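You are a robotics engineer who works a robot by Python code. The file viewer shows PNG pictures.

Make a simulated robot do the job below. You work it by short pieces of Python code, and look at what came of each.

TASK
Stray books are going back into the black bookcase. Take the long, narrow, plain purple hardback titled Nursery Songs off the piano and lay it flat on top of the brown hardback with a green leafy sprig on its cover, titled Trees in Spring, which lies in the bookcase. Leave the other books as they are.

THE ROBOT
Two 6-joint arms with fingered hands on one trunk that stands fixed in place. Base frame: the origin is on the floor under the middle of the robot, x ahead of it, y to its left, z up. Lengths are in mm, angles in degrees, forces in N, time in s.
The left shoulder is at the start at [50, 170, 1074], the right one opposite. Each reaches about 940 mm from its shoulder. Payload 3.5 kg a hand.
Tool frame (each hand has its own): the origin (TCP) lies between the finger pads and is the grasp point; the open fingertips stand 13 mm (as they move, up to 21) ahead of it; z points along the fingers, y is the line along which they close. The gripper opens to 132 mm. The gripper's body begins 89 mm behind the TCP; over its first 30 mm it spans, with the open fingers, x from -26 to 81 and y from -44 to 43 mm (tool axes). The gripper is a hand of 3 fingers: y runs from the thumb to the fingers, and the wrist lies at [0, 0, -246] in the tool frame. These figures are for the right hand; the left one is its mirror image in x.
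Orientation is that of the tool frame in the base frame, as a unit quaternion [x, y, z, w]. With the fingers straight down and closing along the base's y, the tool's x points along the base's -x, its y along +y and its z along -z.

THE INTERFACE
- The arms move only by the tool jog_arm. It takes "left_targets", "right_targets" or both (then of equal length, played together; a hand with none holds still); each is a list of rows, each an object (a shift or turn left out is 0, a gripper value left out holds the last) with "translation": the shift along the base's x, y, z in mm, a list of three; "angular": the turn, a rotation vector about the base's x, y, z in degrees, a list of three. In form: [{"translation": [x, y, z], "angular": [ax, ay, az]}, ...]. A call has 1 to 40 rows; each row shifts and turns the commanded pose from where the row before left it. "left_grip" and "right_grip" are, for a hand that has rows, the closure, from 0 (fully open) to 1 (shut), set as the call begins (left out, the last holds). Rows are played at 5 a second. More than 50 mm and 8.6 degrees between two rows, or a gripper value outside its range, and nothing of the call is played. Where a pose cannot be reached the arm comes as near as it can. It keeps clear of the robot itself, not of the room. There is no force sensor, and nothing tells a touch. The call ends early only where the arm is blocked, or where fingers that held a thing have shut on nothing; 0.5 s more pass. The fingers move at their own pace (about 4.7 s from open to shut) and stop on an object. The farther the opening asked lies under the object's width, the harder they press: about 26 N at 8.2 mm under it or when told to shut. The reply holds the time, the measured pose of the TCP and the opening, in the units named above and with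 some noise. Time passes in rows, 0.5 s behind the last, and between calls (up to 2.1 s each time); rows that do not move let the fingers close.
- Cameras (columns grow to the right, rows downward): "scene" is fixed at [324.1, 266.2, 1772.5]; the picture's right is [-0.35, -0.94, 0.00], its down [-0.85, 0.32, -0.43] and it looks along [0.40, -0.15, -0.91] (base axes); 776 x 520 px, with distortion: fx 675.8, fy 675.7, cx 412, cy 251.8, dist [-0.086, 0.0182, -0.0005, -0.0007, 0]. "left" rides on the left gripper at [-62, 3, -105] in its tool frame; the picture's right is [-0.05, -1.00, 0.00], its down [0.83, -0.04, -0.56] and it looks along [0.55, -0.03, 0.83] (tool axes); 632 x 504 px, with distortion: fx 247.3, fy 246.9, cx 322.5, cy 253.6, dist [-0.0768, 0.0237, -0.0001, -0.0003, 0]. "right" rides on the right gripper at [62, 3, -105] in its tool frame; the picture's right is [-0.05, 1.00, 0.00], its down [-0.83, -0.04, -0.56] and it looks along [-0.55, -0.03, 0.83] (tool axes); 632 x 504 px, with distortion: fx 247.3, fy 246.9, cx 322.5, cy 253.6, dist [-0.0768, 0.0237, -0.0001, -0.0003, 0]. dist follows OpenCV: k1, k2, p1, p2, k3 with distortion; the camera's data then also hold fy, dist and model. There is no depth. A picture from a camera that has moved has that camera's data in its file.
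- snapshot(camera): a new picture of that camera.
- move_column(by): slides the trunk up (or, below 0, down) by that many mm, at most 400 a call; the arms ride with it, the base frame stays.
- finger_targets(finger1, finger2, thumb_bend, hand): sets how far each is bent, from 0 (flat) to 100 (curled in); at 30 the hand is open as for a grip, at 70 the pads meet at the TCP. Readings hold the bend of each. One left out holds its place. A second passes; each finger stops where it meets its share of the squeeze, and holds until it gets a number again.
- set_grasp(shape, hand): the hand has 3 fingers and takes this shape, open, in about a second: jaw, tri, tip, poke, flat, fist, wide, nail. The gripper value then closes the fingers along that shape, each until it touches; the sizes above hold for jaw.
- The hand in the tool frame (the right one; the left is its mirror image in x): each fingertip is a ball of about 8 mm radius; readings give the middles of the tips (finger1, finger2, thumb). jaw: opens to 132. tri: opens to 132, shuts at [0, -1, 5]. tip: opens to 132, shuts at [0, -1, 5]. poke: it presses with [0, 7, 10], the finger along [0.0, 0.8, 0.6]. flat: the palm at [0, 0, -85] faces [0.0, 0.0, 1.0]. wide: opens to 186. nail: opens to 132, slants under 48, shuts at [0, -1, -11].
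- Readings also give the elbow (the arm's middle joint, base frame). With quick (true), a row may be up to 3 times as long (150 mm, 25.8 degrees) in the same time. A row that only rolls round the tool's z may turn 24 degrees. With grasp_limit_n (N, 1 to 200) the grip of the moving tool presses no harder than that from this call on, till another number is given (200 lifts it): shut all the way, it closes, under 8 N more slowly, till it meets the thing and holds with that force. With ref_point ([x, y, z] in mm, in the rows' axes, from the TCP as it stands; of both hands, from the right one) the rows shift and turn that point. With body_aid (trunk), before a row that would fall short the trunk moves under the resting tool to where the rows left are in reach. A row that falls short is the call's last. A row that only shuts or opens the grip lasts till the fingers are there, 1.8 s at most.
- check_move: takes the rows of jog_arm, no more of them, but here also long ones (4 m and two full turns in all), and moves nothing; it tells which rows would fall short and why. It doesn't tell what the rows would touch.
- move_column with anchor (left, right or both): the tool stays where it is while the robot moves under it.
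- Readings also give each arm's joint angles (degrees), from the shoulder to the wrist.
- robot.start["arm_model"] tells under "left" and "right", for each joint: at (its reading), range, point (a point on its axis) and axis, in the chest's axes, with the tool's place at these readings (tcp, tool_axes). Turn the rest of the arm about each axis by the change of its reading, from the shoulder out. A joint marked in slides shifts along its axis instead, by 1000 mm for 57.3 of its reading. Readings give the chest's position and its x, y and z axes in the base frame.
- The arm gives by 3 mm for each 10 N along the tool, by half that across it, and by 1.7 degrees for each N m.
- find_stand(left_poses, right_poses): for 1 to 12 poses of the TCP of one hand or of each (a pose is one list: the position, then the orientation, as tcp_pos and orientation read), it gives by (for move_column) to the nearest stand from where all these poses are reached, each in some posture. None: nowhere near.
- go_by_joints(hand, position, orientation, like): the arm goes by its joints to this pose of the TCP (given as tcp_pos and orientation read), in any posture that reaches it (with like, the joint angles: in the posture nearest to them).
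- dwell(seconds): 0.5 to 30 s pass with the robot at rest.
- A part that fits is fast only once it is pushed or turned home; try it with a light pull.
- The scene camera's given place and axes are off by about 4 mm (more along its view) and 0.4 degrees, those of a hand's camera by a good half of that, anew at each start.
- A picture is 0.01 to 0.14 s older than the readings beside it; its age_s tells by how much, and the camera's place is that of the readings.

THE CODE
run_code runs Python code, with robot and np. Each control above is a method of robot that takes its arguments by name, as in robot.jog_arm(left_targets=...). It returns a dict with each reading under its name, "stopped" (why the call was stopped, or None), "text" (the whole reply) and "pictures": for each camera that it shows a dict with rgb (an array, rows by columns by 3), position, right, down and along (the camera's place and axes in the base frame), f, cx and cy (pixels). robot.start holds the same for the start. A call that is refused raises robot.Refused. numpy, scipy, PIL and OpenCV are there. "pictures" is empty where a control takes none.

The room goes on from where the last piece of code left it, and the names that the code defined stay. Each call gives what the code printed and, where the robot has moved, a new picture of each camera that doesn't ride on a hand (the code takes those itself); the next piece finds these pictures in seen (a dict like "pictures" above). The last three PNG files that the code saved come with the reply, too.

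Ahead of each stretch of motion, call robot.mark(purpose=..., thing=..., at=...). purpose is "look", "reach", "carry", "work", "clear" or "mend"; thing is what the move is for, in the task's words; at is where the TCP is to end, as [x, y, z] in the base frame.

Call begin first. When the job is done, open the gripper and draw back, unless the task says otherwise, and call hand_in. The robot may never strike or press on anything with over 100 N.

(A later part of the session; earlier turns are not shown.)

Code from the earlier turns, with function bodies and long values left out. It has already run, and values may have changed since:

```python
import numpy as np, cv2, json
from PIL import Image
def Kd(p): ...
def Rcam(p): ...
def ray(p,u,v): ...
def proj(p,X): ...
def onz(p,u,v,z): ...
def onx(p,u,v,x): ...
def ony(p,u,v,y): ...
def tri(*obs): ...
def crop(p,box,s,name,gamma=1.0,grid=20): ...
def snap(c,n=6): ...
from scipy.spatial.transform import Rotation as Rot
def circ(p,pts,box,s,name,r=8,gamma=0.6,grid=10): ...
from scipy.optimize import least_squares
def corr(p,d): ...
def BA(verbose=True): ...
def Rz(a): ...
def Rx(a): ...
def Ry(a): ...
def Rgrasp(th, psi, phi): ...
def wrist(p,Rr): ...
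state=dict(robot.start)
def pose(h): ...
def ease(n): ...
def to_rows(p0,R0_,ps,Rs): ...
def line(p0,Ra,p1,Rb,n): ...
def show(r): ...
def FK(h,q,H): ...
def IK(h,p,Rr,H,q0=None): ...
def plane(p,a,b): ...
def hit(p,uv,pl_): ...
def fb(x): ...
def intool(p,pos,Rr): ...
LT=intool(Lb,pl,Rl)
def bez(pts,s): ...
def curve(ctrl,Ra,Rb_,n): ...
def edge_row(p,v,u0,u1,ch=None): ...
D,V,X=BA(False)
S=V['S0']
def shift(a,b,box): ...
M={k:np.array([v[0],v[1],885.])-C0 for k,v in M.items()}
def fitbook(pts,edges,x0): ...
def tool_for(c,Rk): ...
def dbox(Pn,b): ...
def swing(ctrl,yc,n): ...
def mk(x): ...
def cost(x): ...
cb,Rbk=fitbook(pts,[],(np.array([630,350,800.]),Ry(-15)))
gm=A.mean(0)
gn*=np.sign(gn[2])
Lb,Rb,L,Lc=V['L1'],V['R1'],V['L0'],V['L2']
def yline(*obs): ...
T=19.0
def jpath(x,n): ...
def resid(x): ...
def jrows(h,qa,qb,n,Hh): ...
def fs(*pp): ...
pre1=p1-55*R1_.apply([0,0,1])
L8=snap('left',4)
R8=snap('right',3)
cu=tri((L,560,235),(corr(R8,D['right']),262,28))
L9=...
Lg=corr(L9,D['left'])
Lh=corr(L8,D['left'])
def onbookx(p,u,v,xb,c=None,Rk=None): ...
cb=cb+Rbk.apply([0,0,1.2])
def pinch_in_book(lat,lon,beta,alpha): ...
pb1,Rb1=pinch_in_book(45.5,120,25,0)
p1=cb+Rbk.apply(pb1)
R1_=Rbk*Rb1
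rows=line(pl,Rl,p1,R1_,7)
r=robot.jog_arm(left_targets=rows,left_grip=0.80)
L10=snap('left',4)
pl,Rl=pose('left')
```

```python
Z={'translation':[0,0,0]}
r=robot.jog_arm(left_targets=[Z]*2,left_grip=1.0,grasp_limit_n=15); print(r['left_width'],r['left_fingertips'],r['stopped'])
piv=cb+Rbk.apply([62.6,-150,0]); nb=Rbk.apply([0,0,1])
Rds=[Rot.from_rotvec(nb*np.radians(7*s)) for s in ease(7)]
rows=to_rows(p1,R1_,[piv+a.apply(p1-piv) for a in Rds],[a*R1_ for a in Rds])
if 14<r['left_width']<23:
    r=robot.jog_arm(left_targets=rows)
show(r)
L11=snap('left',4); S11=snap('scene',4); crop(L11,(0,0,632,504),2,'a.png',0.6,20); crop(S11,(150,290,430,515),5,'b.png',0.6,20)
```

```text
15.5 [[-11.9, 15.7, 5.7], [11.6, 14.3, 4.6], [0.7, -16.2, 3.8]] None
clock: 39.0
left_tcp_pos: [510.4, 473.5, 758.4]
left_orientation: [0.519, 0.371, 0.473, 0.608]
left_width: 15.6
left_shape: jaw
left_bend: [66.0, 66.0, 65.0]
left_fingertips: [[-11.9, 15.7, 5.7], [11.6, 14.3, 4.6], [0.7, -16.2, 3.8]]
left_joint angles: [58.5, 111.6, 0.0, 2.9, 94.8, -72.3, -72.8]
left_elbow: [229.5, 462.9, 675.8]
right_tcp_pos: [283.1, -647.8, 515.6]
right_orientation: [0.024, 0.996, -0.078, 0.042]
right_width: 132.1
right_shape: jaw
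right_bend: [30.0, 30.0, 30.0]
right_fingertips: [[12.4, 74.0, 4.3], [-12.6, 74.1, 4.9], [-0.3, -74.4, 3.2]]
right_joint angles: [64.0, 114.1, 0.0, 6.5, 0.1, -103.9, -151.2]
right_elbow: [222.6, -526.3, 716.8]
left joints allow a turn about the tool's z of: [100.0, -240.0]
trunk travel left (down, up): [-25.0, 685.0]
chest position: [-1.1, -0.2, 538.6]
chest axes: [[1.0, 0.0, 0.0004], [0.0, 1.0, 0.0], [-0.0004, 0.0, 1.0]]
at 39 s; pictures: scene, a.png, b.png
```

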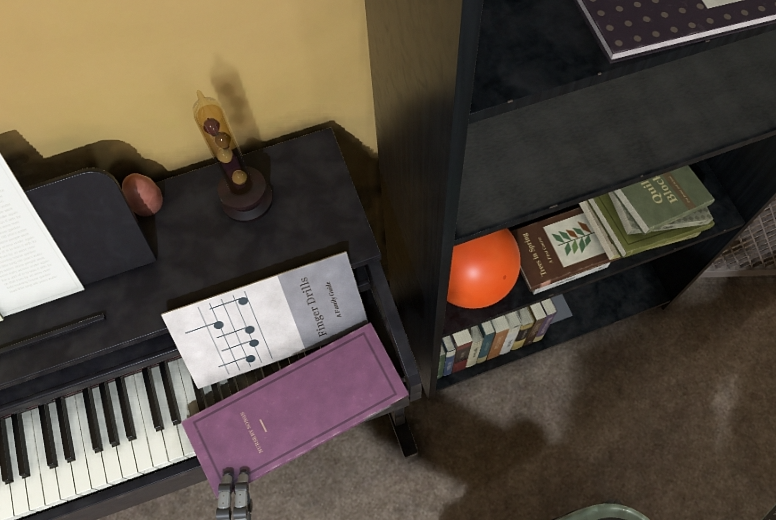

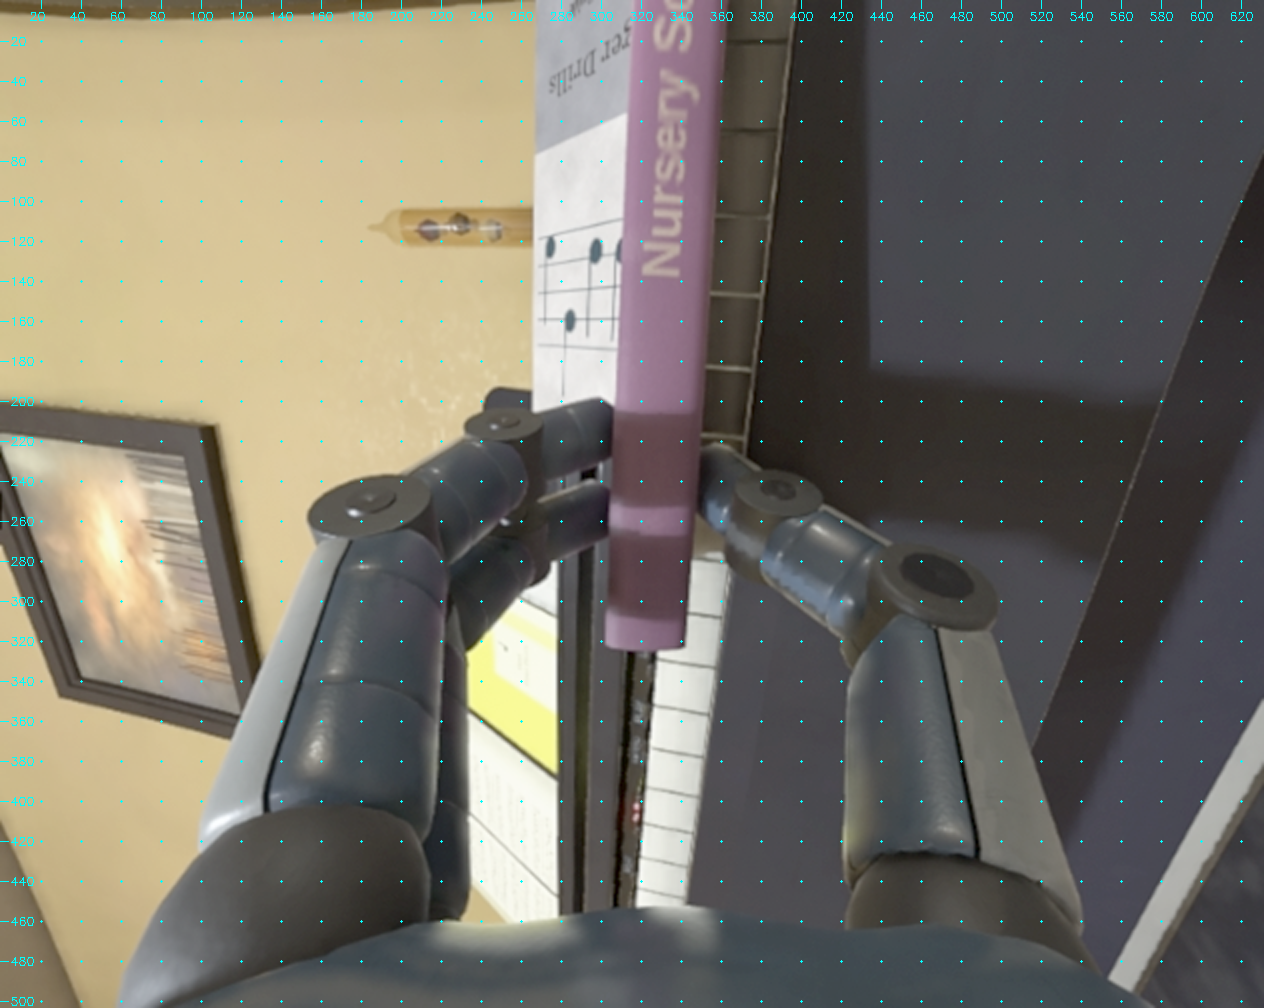

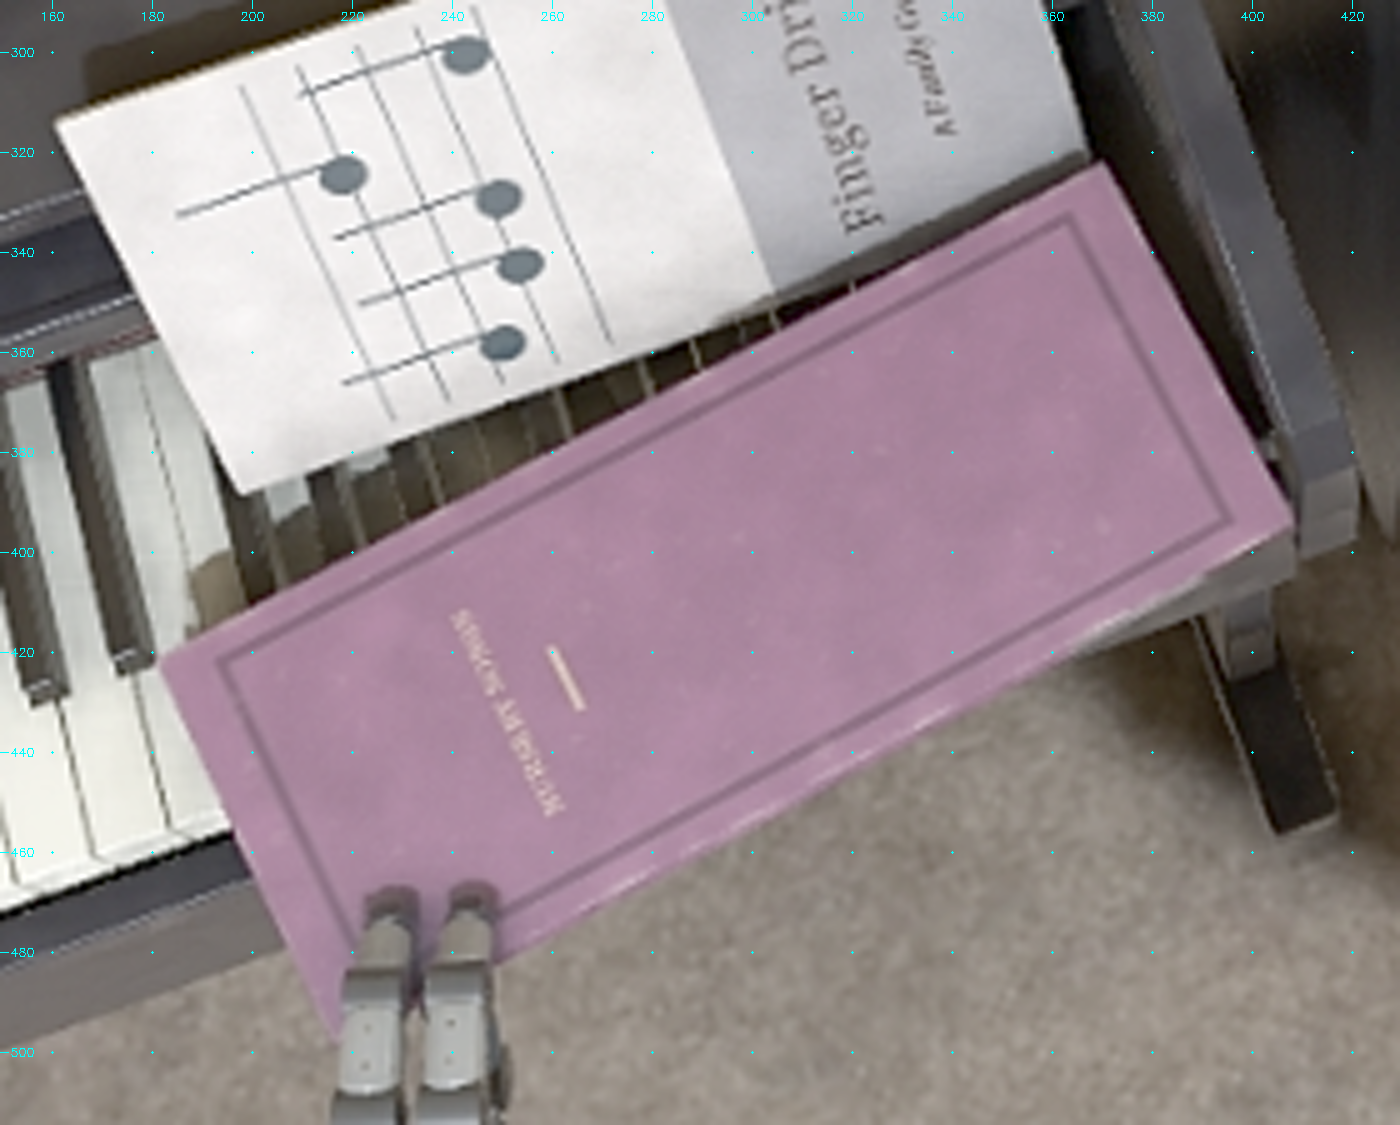

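```python
cb2=piv+Rds[-1].apply(cb-piv); Rbk2=Rds[-1]*Rbk
ob={'bar1':(259.6,419),'bar2':(265.8,431.3),'fBL':(193.8,422),'cBL':(181,421.5),'fBR':(363.2,333),'fFR':(395,393.3)}
def fp(x):
    c=cb2+Rbk2.apply([x[0],x[1],0]); Rk=Rbk2*Rz(x[2]); return np.ravel([proj(S,c+Rk.apply(M[k]))[0]-uv for k,uv in ob.items()])
o=least_squares(fp,[0,0,0]); print(o.x,o.fun.round(1))
cb2=cb2+Rbk2.apply([o.x[0],o.x[1],0]); Rbk2=Rbk2*Rz(o.x[2])
print('com',cb2+Rbk2.apply([1,0,-T/2]))
pb2,Rb2=pinch_in_book(25.5,40,49,10); p2=cb2+Rbk2.apply(pb2); R2_=Rbk2*Rb2
print('thumb open',p2+R2_.apply([0,-22,4.3]),'dj',p2+R2_.apply([0,-31,-16]),'palm corners in book',(pb2+Rb2.apply([[-28,10,-85],[-22,30,-80],[-81,0,-89]])).round(1))
gp=(gm,gn); print('booklet corners',[hit(S,a,gp) for a in [(160,314),(197.5,388.7),(346.5,251.5),(305,349)]])
```

```text
[-2.71208343 -0.31893037 -0.65967915] [ 0.4  0.1  0.1  0.4 -0.4 -0.3 -0.8  0.2  0.2 -0.5  0.6  0.1]
com [574.42637596 361.53944493 772.84980327]
thumb open [547.75973727 396.70169429 745.42820673] dj [536.47519109 408.60035069 730.45586578] palm corners in book [[-107.6   91.7  -14.9]
 [-102.1   94.6    5.7]
 [-149.    58.6  -25.4]]
booklet corners [array([739.4, 493.1, 886.7]), array([655.8, 493.5, 770.5]), array([739.2, 217.1, 884.9]), array([657.9, 321.9, 772.4])]
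at 39 s; pictures: none, as the robot has not moved
```

```python
pc=piv+Rds[-1].apply(p1-piv); Rc=Rds[-1]*R1_
r=robot.jog_arm(left_targets=[Z],left_grip=0.805); print(r['left_width'],r['stopped'])
La=snap('left',2); e=(edge_row(La,160,304,316),edge_row(L11,160,304,316)); print('top edge now/before',e)
if abs(e[0]-e[1])<4 and r['left_width']>23:
    r=robot.jog_arm(left_targets=curve([pc,(pc+p2)/2+Rbk2.apply([-4,0,0]),p2],Rc,R2_,9))
show(r)
L12=snap('left',4); S12=snap('scene',4); crop(L12,(0,0,632,504),2,'a.png',0.6,20); crop(S12,(150,290,430,515),4,'b.png',0.6,20)
pl,Rl=pose('left'); print('tips in book',Rbk2.inv().apply(pl+Rl.apply(state['left_fingertips'])-cb2).round(1), shift(S11,S12,(340,315,400,410)))
```

```text
25.3 None
top edge now/before (305.407951968673, 305.99407989684045)
clock: 42.8
left_tcp_pos: [537.6, 402.4, 762.9]
left_orientation: [0.548, 0.202, 0.369, 0.723]
left_width: 25.8
left_shape: jaw
left_bend: [62.0, 62.0, 62.0]
left_fingertips: [[-11.7, 21.3, 4.7], [12.0, 21.3, 4.9], [-0.5, -20.9, 4.3]]
left_joint angles: [51.0, 106.2, 0.0, 5.9, 108.8, -88.4, -80.3]
left_elbow: [304.4, 486.7, 656.4]
right_tcp_pos: [283.0, -647.8, 515.5]
right_orientation: [0.024, 0.996, -0.078, 0.042]
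right_width: 132.1
right_shape: jaw
right_bend: [30.0, 30.0, 30.0]
right_fingertips: [[12.4, 74.0, 4.3], [-12.6, 74.1, 4.9], [-0.3, -74.4, 3.2]]
right_joint angles: [64.1, 114.1, 0.0, 6.5, 0.1, -103.9, -151.2]
right_elbow: [222.6, -526.3, 716.8]
left joints allow a turn about the tool's z of: [90.0, -250.0]
trunk travel left (down, up): [-25.0, 685.0]
chest position: [-1.1, -0.2, 538.6]
chest axes: [[1.0, 0.0, 0.0004], [0.0, 1.0, 0.0001], [-0.0004, -0.0001, 1.0]]
tips in book [[-39.   37.5  10.1]
 [-21.   52.9  10.1]
 [-26.2  39.6 -31.6]] (0.999, array([-0.03, -0.02], dtype=float32))
at 43 s; pictures: scene, a.png, b.png
```

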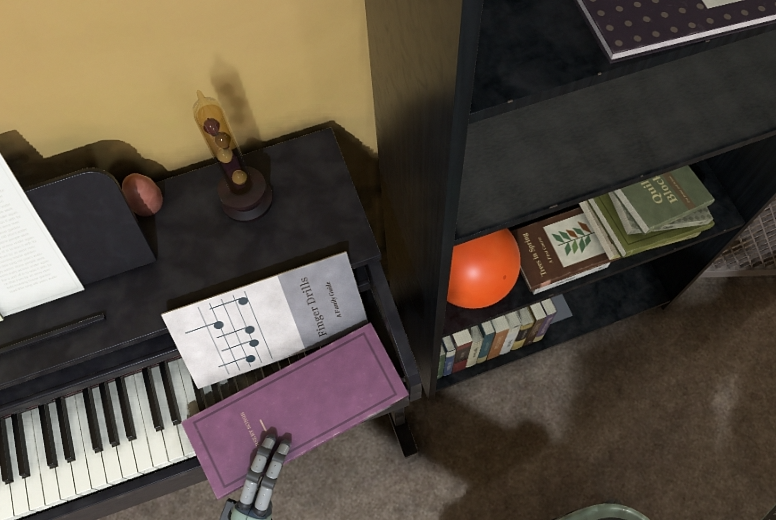

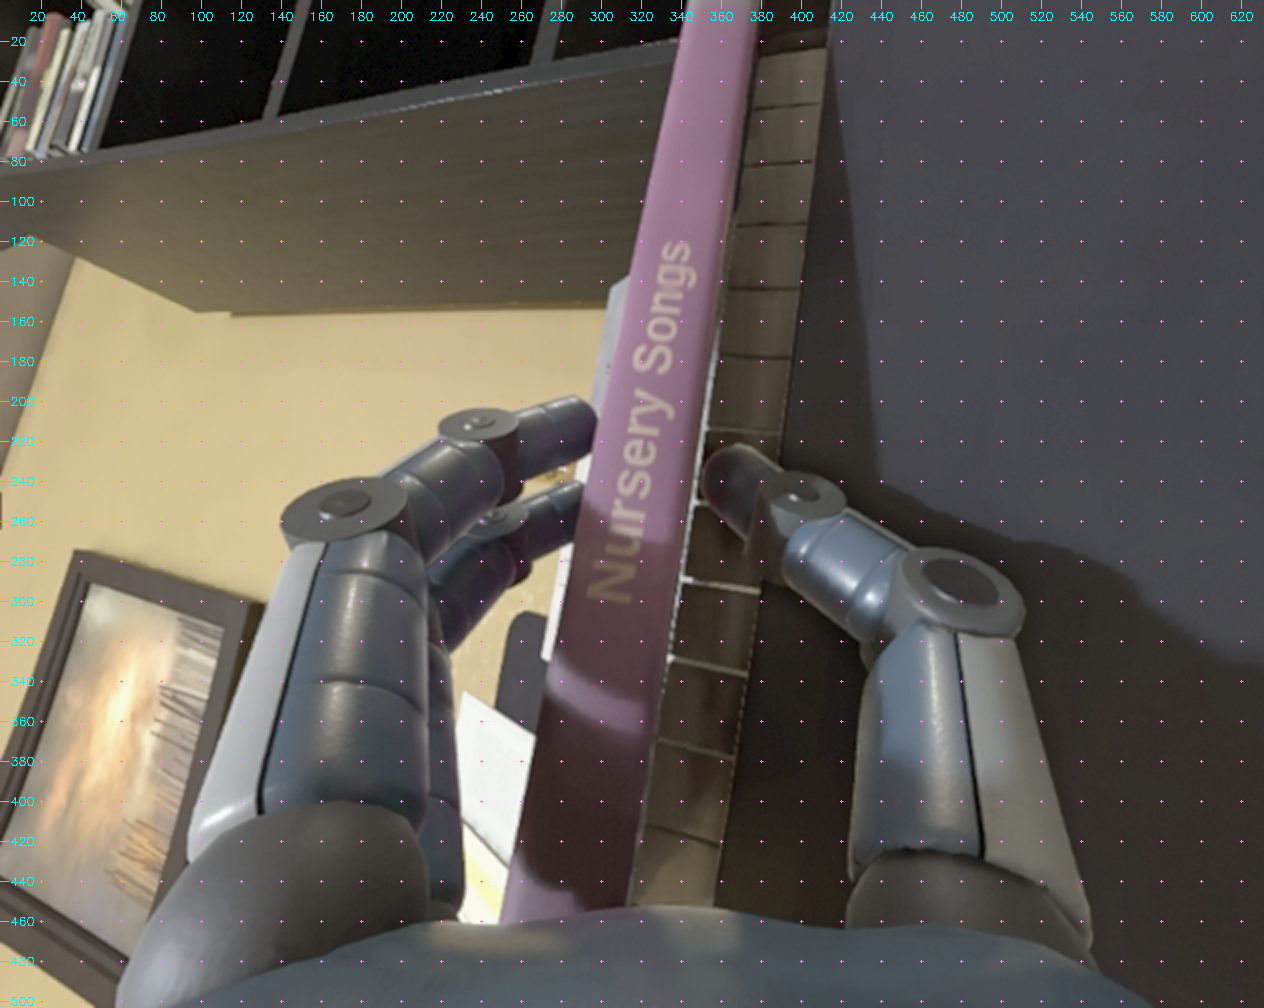

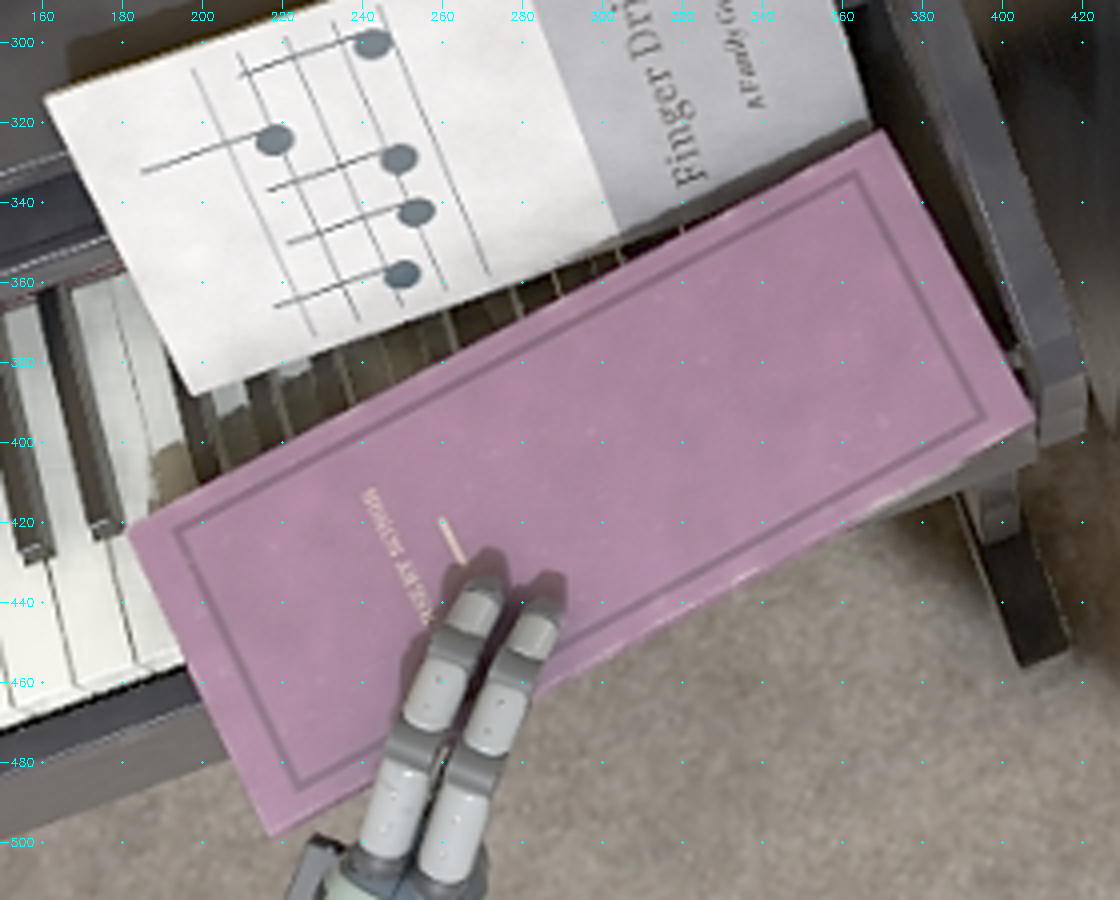

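```python
r=robot.jog_arm(left_targets=[Z]*3,left_grip=1.0,grasp_limit_n=200); print(r['left_width'],r['left_fingertips'],r['stopped'])
L13=snap('left',3)
p3=p2+np.array([3,2,22.])
if 12<r['left_width']<23:
    r=robot.jog_arm(left_targets=line(p2,R2_,p3,R2_,6))
show(r)
L14=snap('left',4); S14=snap('scene',4); crop(L14,(0,0,632,504),2,'a.png',0.6,20); crop(S14,(150,290,430,515),5,'b.png',0.6,20)
def pink_span(p,v):
    a=p['rgb'][v].astype(int); m=np.where((a[:,0]-a[:,1]>14)&(a[:,2]-a[:,1]>8))[0]; m=m[(m>220)&(m<460)]
    return (int(m.min()),int(m.max())) if len(m) else None
for p in (L12,L13,L14): print([pink_span(p,v) for v in (10,60,110,160)])
```

```text
15.6 [[-12.2, 14.8, 4.8], [11.8, 14.5, 4.7], [0.3, -14.7, 2.2]] None
clock: 46.2
left_tcp_pos: [541.7, 403.8, 786.0]
left_orientation: [0.547, 0.202, 0.368, 0.724]
left_width: 15.8
left_shape: jaw
left_bend: [66.0, 65.0, 65.0]
left_fingertips: [[-12.2, 14.8, 4.8], [11.9, 15.3, 4.6], [0.3, -14.7, 2.2]]
left_joint angles: [50.7, 108.3, 0.0, 6.5, 108.8, -87.4, -78.3]
left_elbow: [310.8, 489.7, 675.2]
right_tcp_pos: [283.2, -647.8, 515.6]
right_orientation: [0.024, 0.996, -0.078, 0.042]
right_width: 132.1
right_shape: jaw
right_bend: [30.0, 30.0, 30.0]
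right_fingertips: [[12.4, 74.0, 4.3], [-12.6, 74.1, 4.9], [-0.3, -74.4, 3.2]]
right_joint angles: [64.0, 114.1, 0.0, 6.5, 0.1, -103.9, -151.2]
right_elbow: [222.6, -526.3, 716.8]
left joints allow a turn about the tool's z of: [90.0, -250.0]
trunk travel left (down, up): [-25.0, 685.0]
chest position: [-0.9, -0.2, 538.6]
chest axes: [[1.0, 0.0, 0.0], [0.0, 1.0, -0.0001], [0.0, 0.0001, 1.0]]
[(341, 375), (331, 367), (320, 360), (310, 352)]
[(340, 374), (329, 366), (318, 359), (308, 351)]
[(353, 389), (338, 377), (322, 364), (308, 351)]
at 46 s; pictures: scene, a.png, b.png
```

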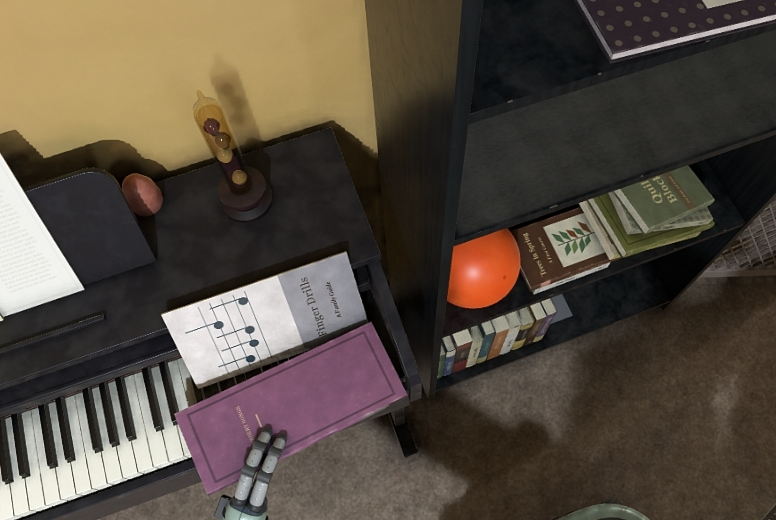

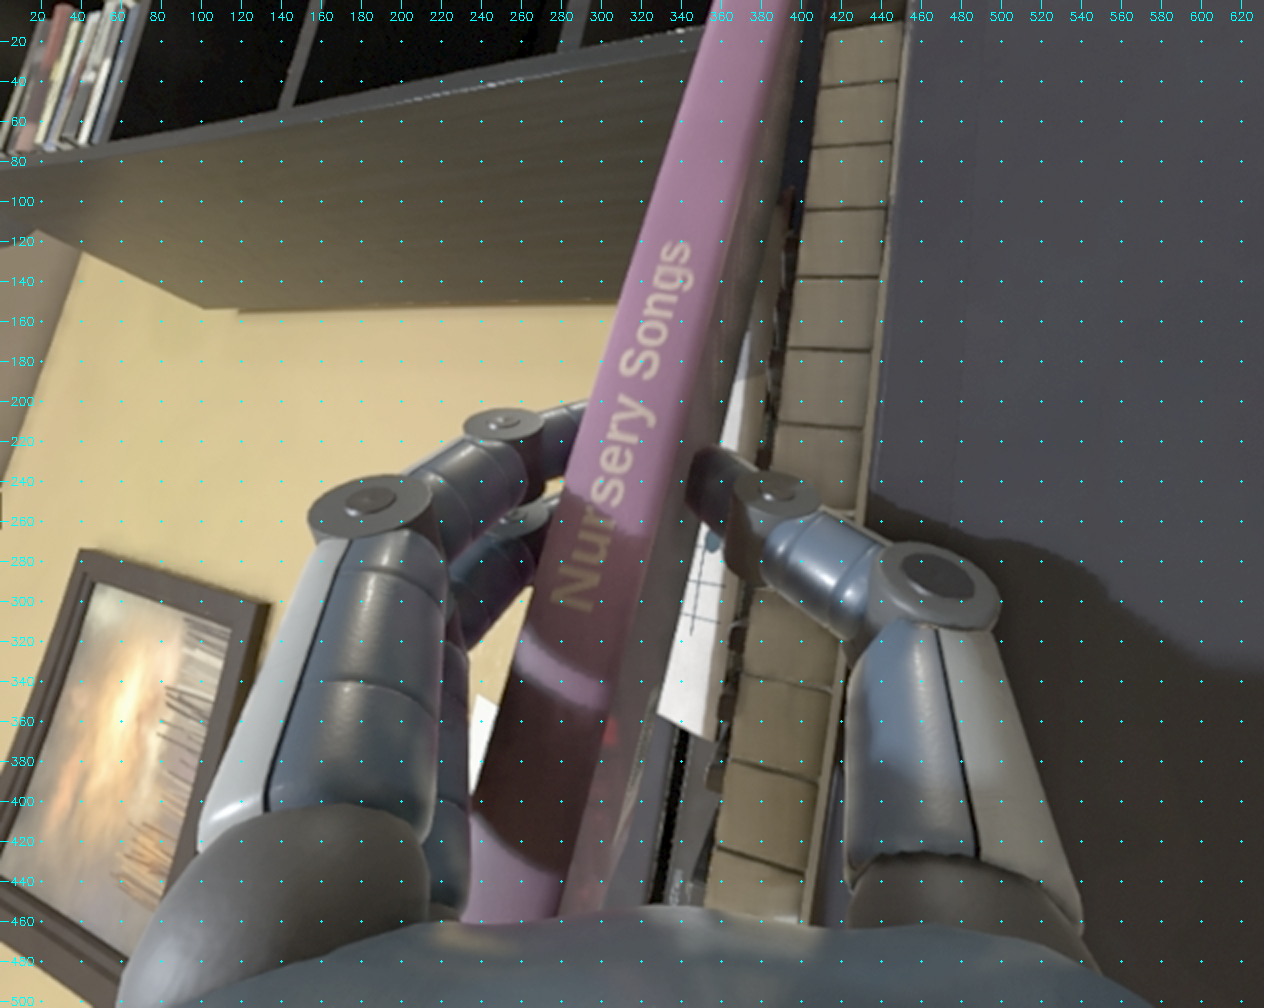

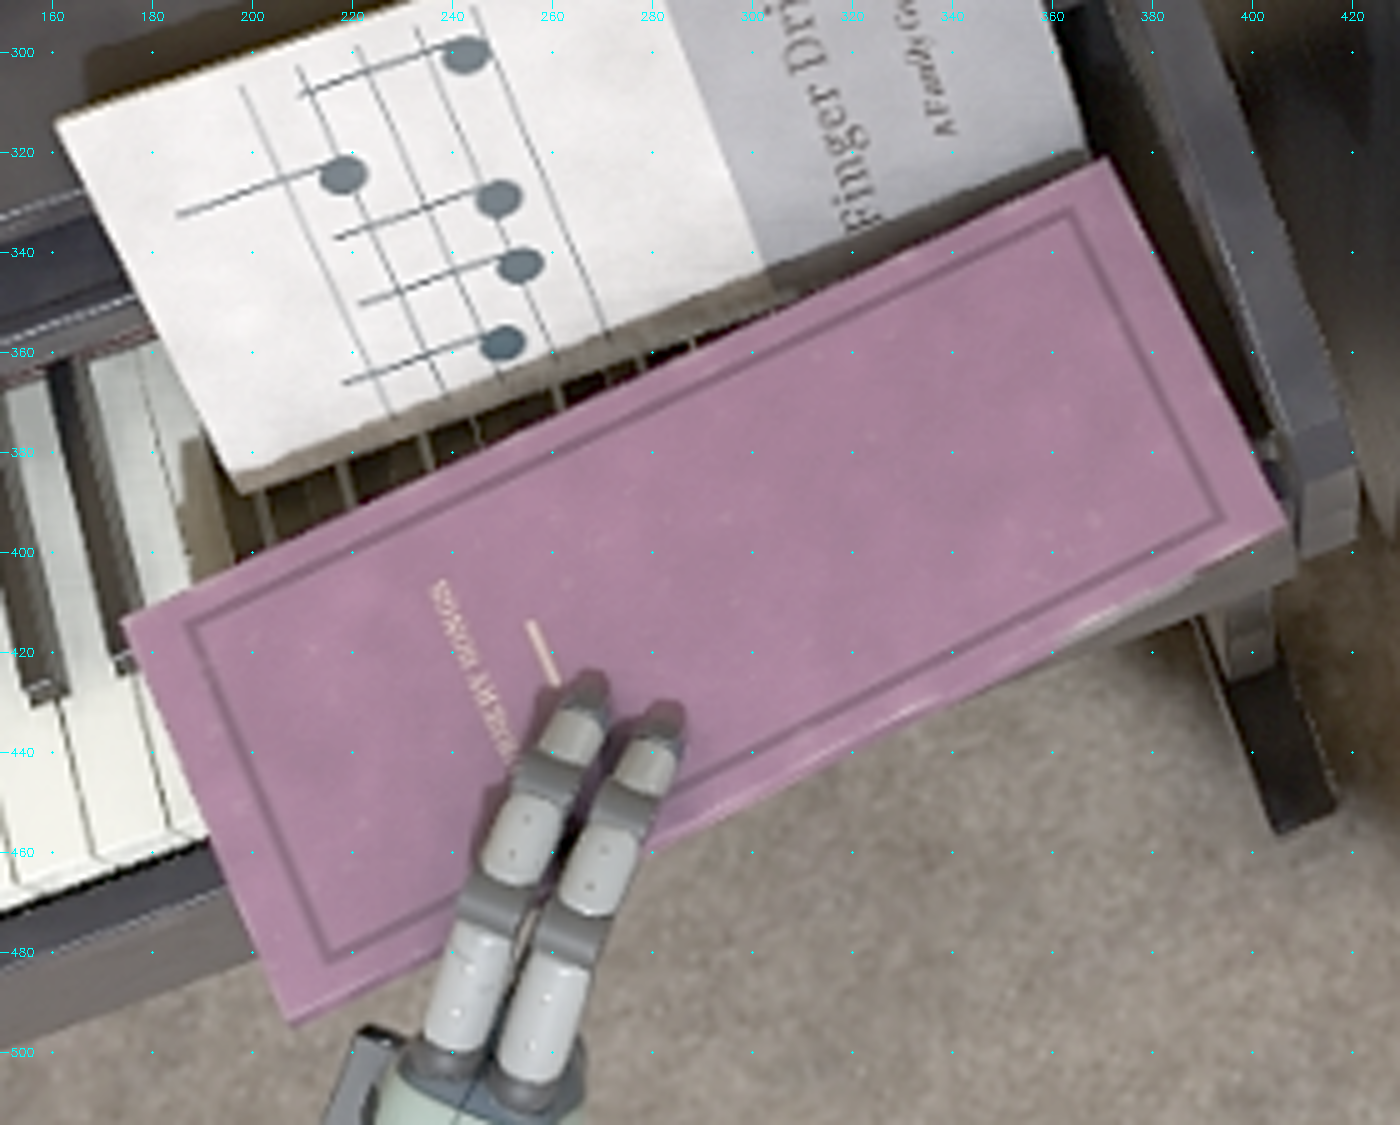

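```python
def spine_obs(pim,vs):
    out=[]
    for v in vs:
        s=pink_span(pim,v)
        if s: out.append((edge_row(pim,v,s[0]-6,s[0]+6),v))
    return out
def fit2(pts,lines,x0):
    def f(x):
        Rk=Rot.from_rotvec(np.radians(x[3:]))*x0[1]; r=[]
        for p,k,uv in pts: r+=list(proj(p,x[:3]+Rk.apply(M[k]))[0]-uv)
        for p,(xe,ze),uv in lines: r.append((onbookx(p,*uv,xe,x[:3],Rk)[2]-ze)*2)
        return r
    s=least_squares(f,np.r_[x0[0],0,0,0],loss='soft_l1'); print('res',np.round(s.fun,1))
    return s.x[:3],Rot.from_rotvec(np.radians(s.x[3:]))*x0[1]
Li=corr(L14,D['left']); L12c=corr(L12,D['left'])
print('before',[onbookx(L12c,*uv,-58,cb2,Rbk2).round(1) for uv in spine_obs(L12,(10,60,110,180))])
ob={'bar1':(255.5,413.7),'fBL':(187,414.3),'cBL':(174,413.8),'fBR':(363.8,331.5),'fFR':(393.8,392.7),'fFL':(214.7,481.5)}
so=spine_obs(L14,(10,60,110,180))+[(edge_row(L14,380,232,246),380)]
cb3,Rbk3=fit2([(S,k,uv) for k,uv in ob.items()],[(Li,(-58,0),uv) for uv in so],(cb2,Rbk2))
print(cb3,np.degrees((Rbk3*Rbk2.inv()).as_rotvec()))
for k in ['cFL','cFR','cBL','cBR']: print(k,(cb2+Rbk2.apply(M[k]+[0,0,-T])).round(1),(cb3+Rbk3.apply(M[k]+[0,0,-T])).round(1))
pl,Rl=pose('left'); print('normal in tool',Rl.inv().apply(Rbk3.apply([0,0,1])),'tips in book',Rbk3.inv().apply(pl+Rl.apply(state['left_fingertips'])-cb3).round(1))
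for a,b in ((L12,L13),(L13,L14)): print(np.degrees(Rot.from_matrix(Rcam(b).T@Rcam(a)).as_rotvec()),b['position']-a['position'])
im=np.hstack([p['rgb'][170:320,150:500] for p in (L11,)]+[L13['rgb'][170:320,150:500]]); im=np.vstack([im,np.hstack([L14['rgb'][170:320,150:500],L12['rgb'][170:320,150:500]])])
Image.fromarray(cv2.resize((255*(im/255.)**0.6).astype(np.uint8),None,fx=2.2,fy=2.2,interpolation=cv2.INTER_CUBIC)).save('a.png')
```

```text
before [array([-58. , -81. ,  -1.7]), array([-58. , -41.3,  -1.9]), array([-58. ,  -8.3,  -2.1]), array([-58. ,  29.1,  -2.7])]
res [ 0.2  0.1  0.2 -0.2 -0.3 -0.1 -0.4  0.1  0.2  0.   0.1  0.1  0.9  0.1 -0.7 -2.   1. ]
[574.88118004 362.5463652  798.46190012] [ 4.94611234  5.66149352 -0.84184428]
cFL [496.9 508.1 746.2] [499.7 512.5 782.9]
cFR [539.2 198.  758.5] [537.2 202.  764.4]
cBL [614.8 525.2 768.8] [619.6 526.3 795.1]
cBR [657.6 215.  781.3] [657.5 215.8 776.7]
normal in tool [-0.00410218  0.95464476  0.29771892] tips in book [[-38.2  35.8   3.4]
 [-20.6  52.4   3.8]
 [-24.8  39.5 -25.6]]
[ 0.09540535  0.17192493 -0.00806868] [ 0.3 -1.9 -0.2]
[-0.27772182 -0.15677909 -0.02195703] [ 3.3  3.6 24. ]
at 46 s; pictures: a.png
```

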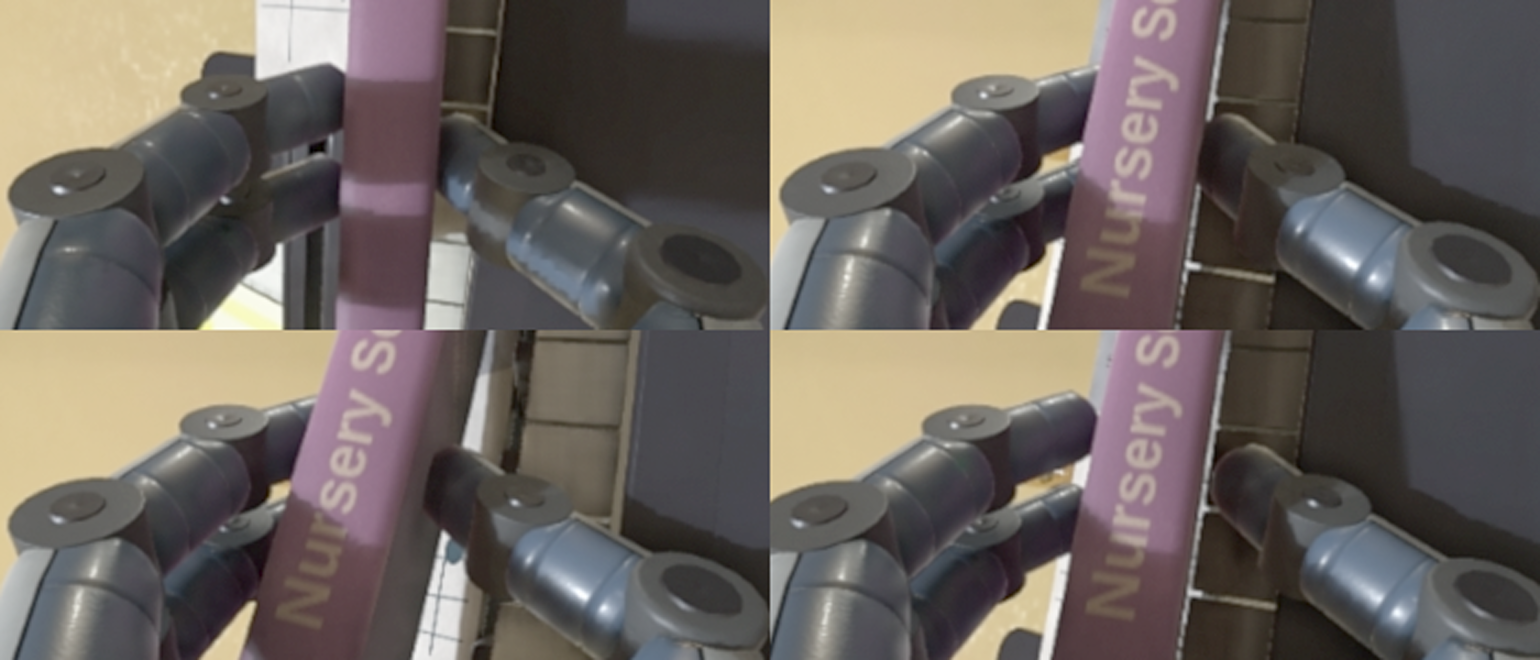

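```python
n3=Rbk3.apply([0,0,1]); ax=np.cross(n3,[0,0,1]); Rlev=Rot.from_rotvec(ax/np.linalg.norm(ax)*np.arcsin(np.linalg.norm(ax)))
p4=p3+np.array([3,3,25.]); R4_=Rlev*R2_
r=robot.jog_arm(left_targets=line(p3,R2_,p4,R4_,6)); show(r)
L15=snap('left',4); S15=snap('scene',4); crop(L15,(0,0,632,504),2,'a.png',0.6,20); crop(S15,(150,290,430,515),5,'b.png',0.6,20)
for p in (L14,L15): print([round(u,1) for u,v in spine_obs(p,(10,60,110,180))])
```

```text
clock: 48.0
left_tcp_pos: [544.8, 407.3, 810.6]
left_orientation: [0.538, 0.249, 0.336, 0.732]
left_width: 15.7
left_shape: jaw
left_bend: [66.0, 66.0, 65.0]
left_fingertips: [[-12.2, 14.8, 4.8], [12.0, 15.0, 4.8], [0.3, -14.7, 2.2]]
left_joint angles: [51.0, 111.5, 0.0, 6.9, 106.7, -85.2, -68.7]
left_elbow: [308.7, 488.0, 699.5]
right_tcp_pos: [283.2, -647.8, 515.5]
right_orientation: [0.024, 0.996, -0.078, 0.042]
right_width: 132.1
right_shape: jaw
right_bend: [30.0, 30.0, 30.0]
right_fingertips: [[12.4, 74.0, 4.3], [-12.6, 74.1, 4.9], [-0.3, -74.4, 3.2]]
right_joint angles: [64.0, 114.1, 0.0, 6.5, 0.1, -103.9, -151.2]
right_elbow: [222.6, -526.3, 716.8]
left joints allow a turn about the tool's z of: [100.0, -240.0]
trunk travel left (down, up): [-25.0, 685.0]
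chest position: [-0.9, -0.2, 538.6]
chest axes: [[1.0, 0.0, 0.0], [0.0, 1.0, -0.0001], [0.0, 0.0001, 1.0]]
[353.3, 337.6, 321.8, 300.4]
[353.8, 337.8, 322.1, 300.6]
at 48 s; pictures: scene, a.png, b.png
```

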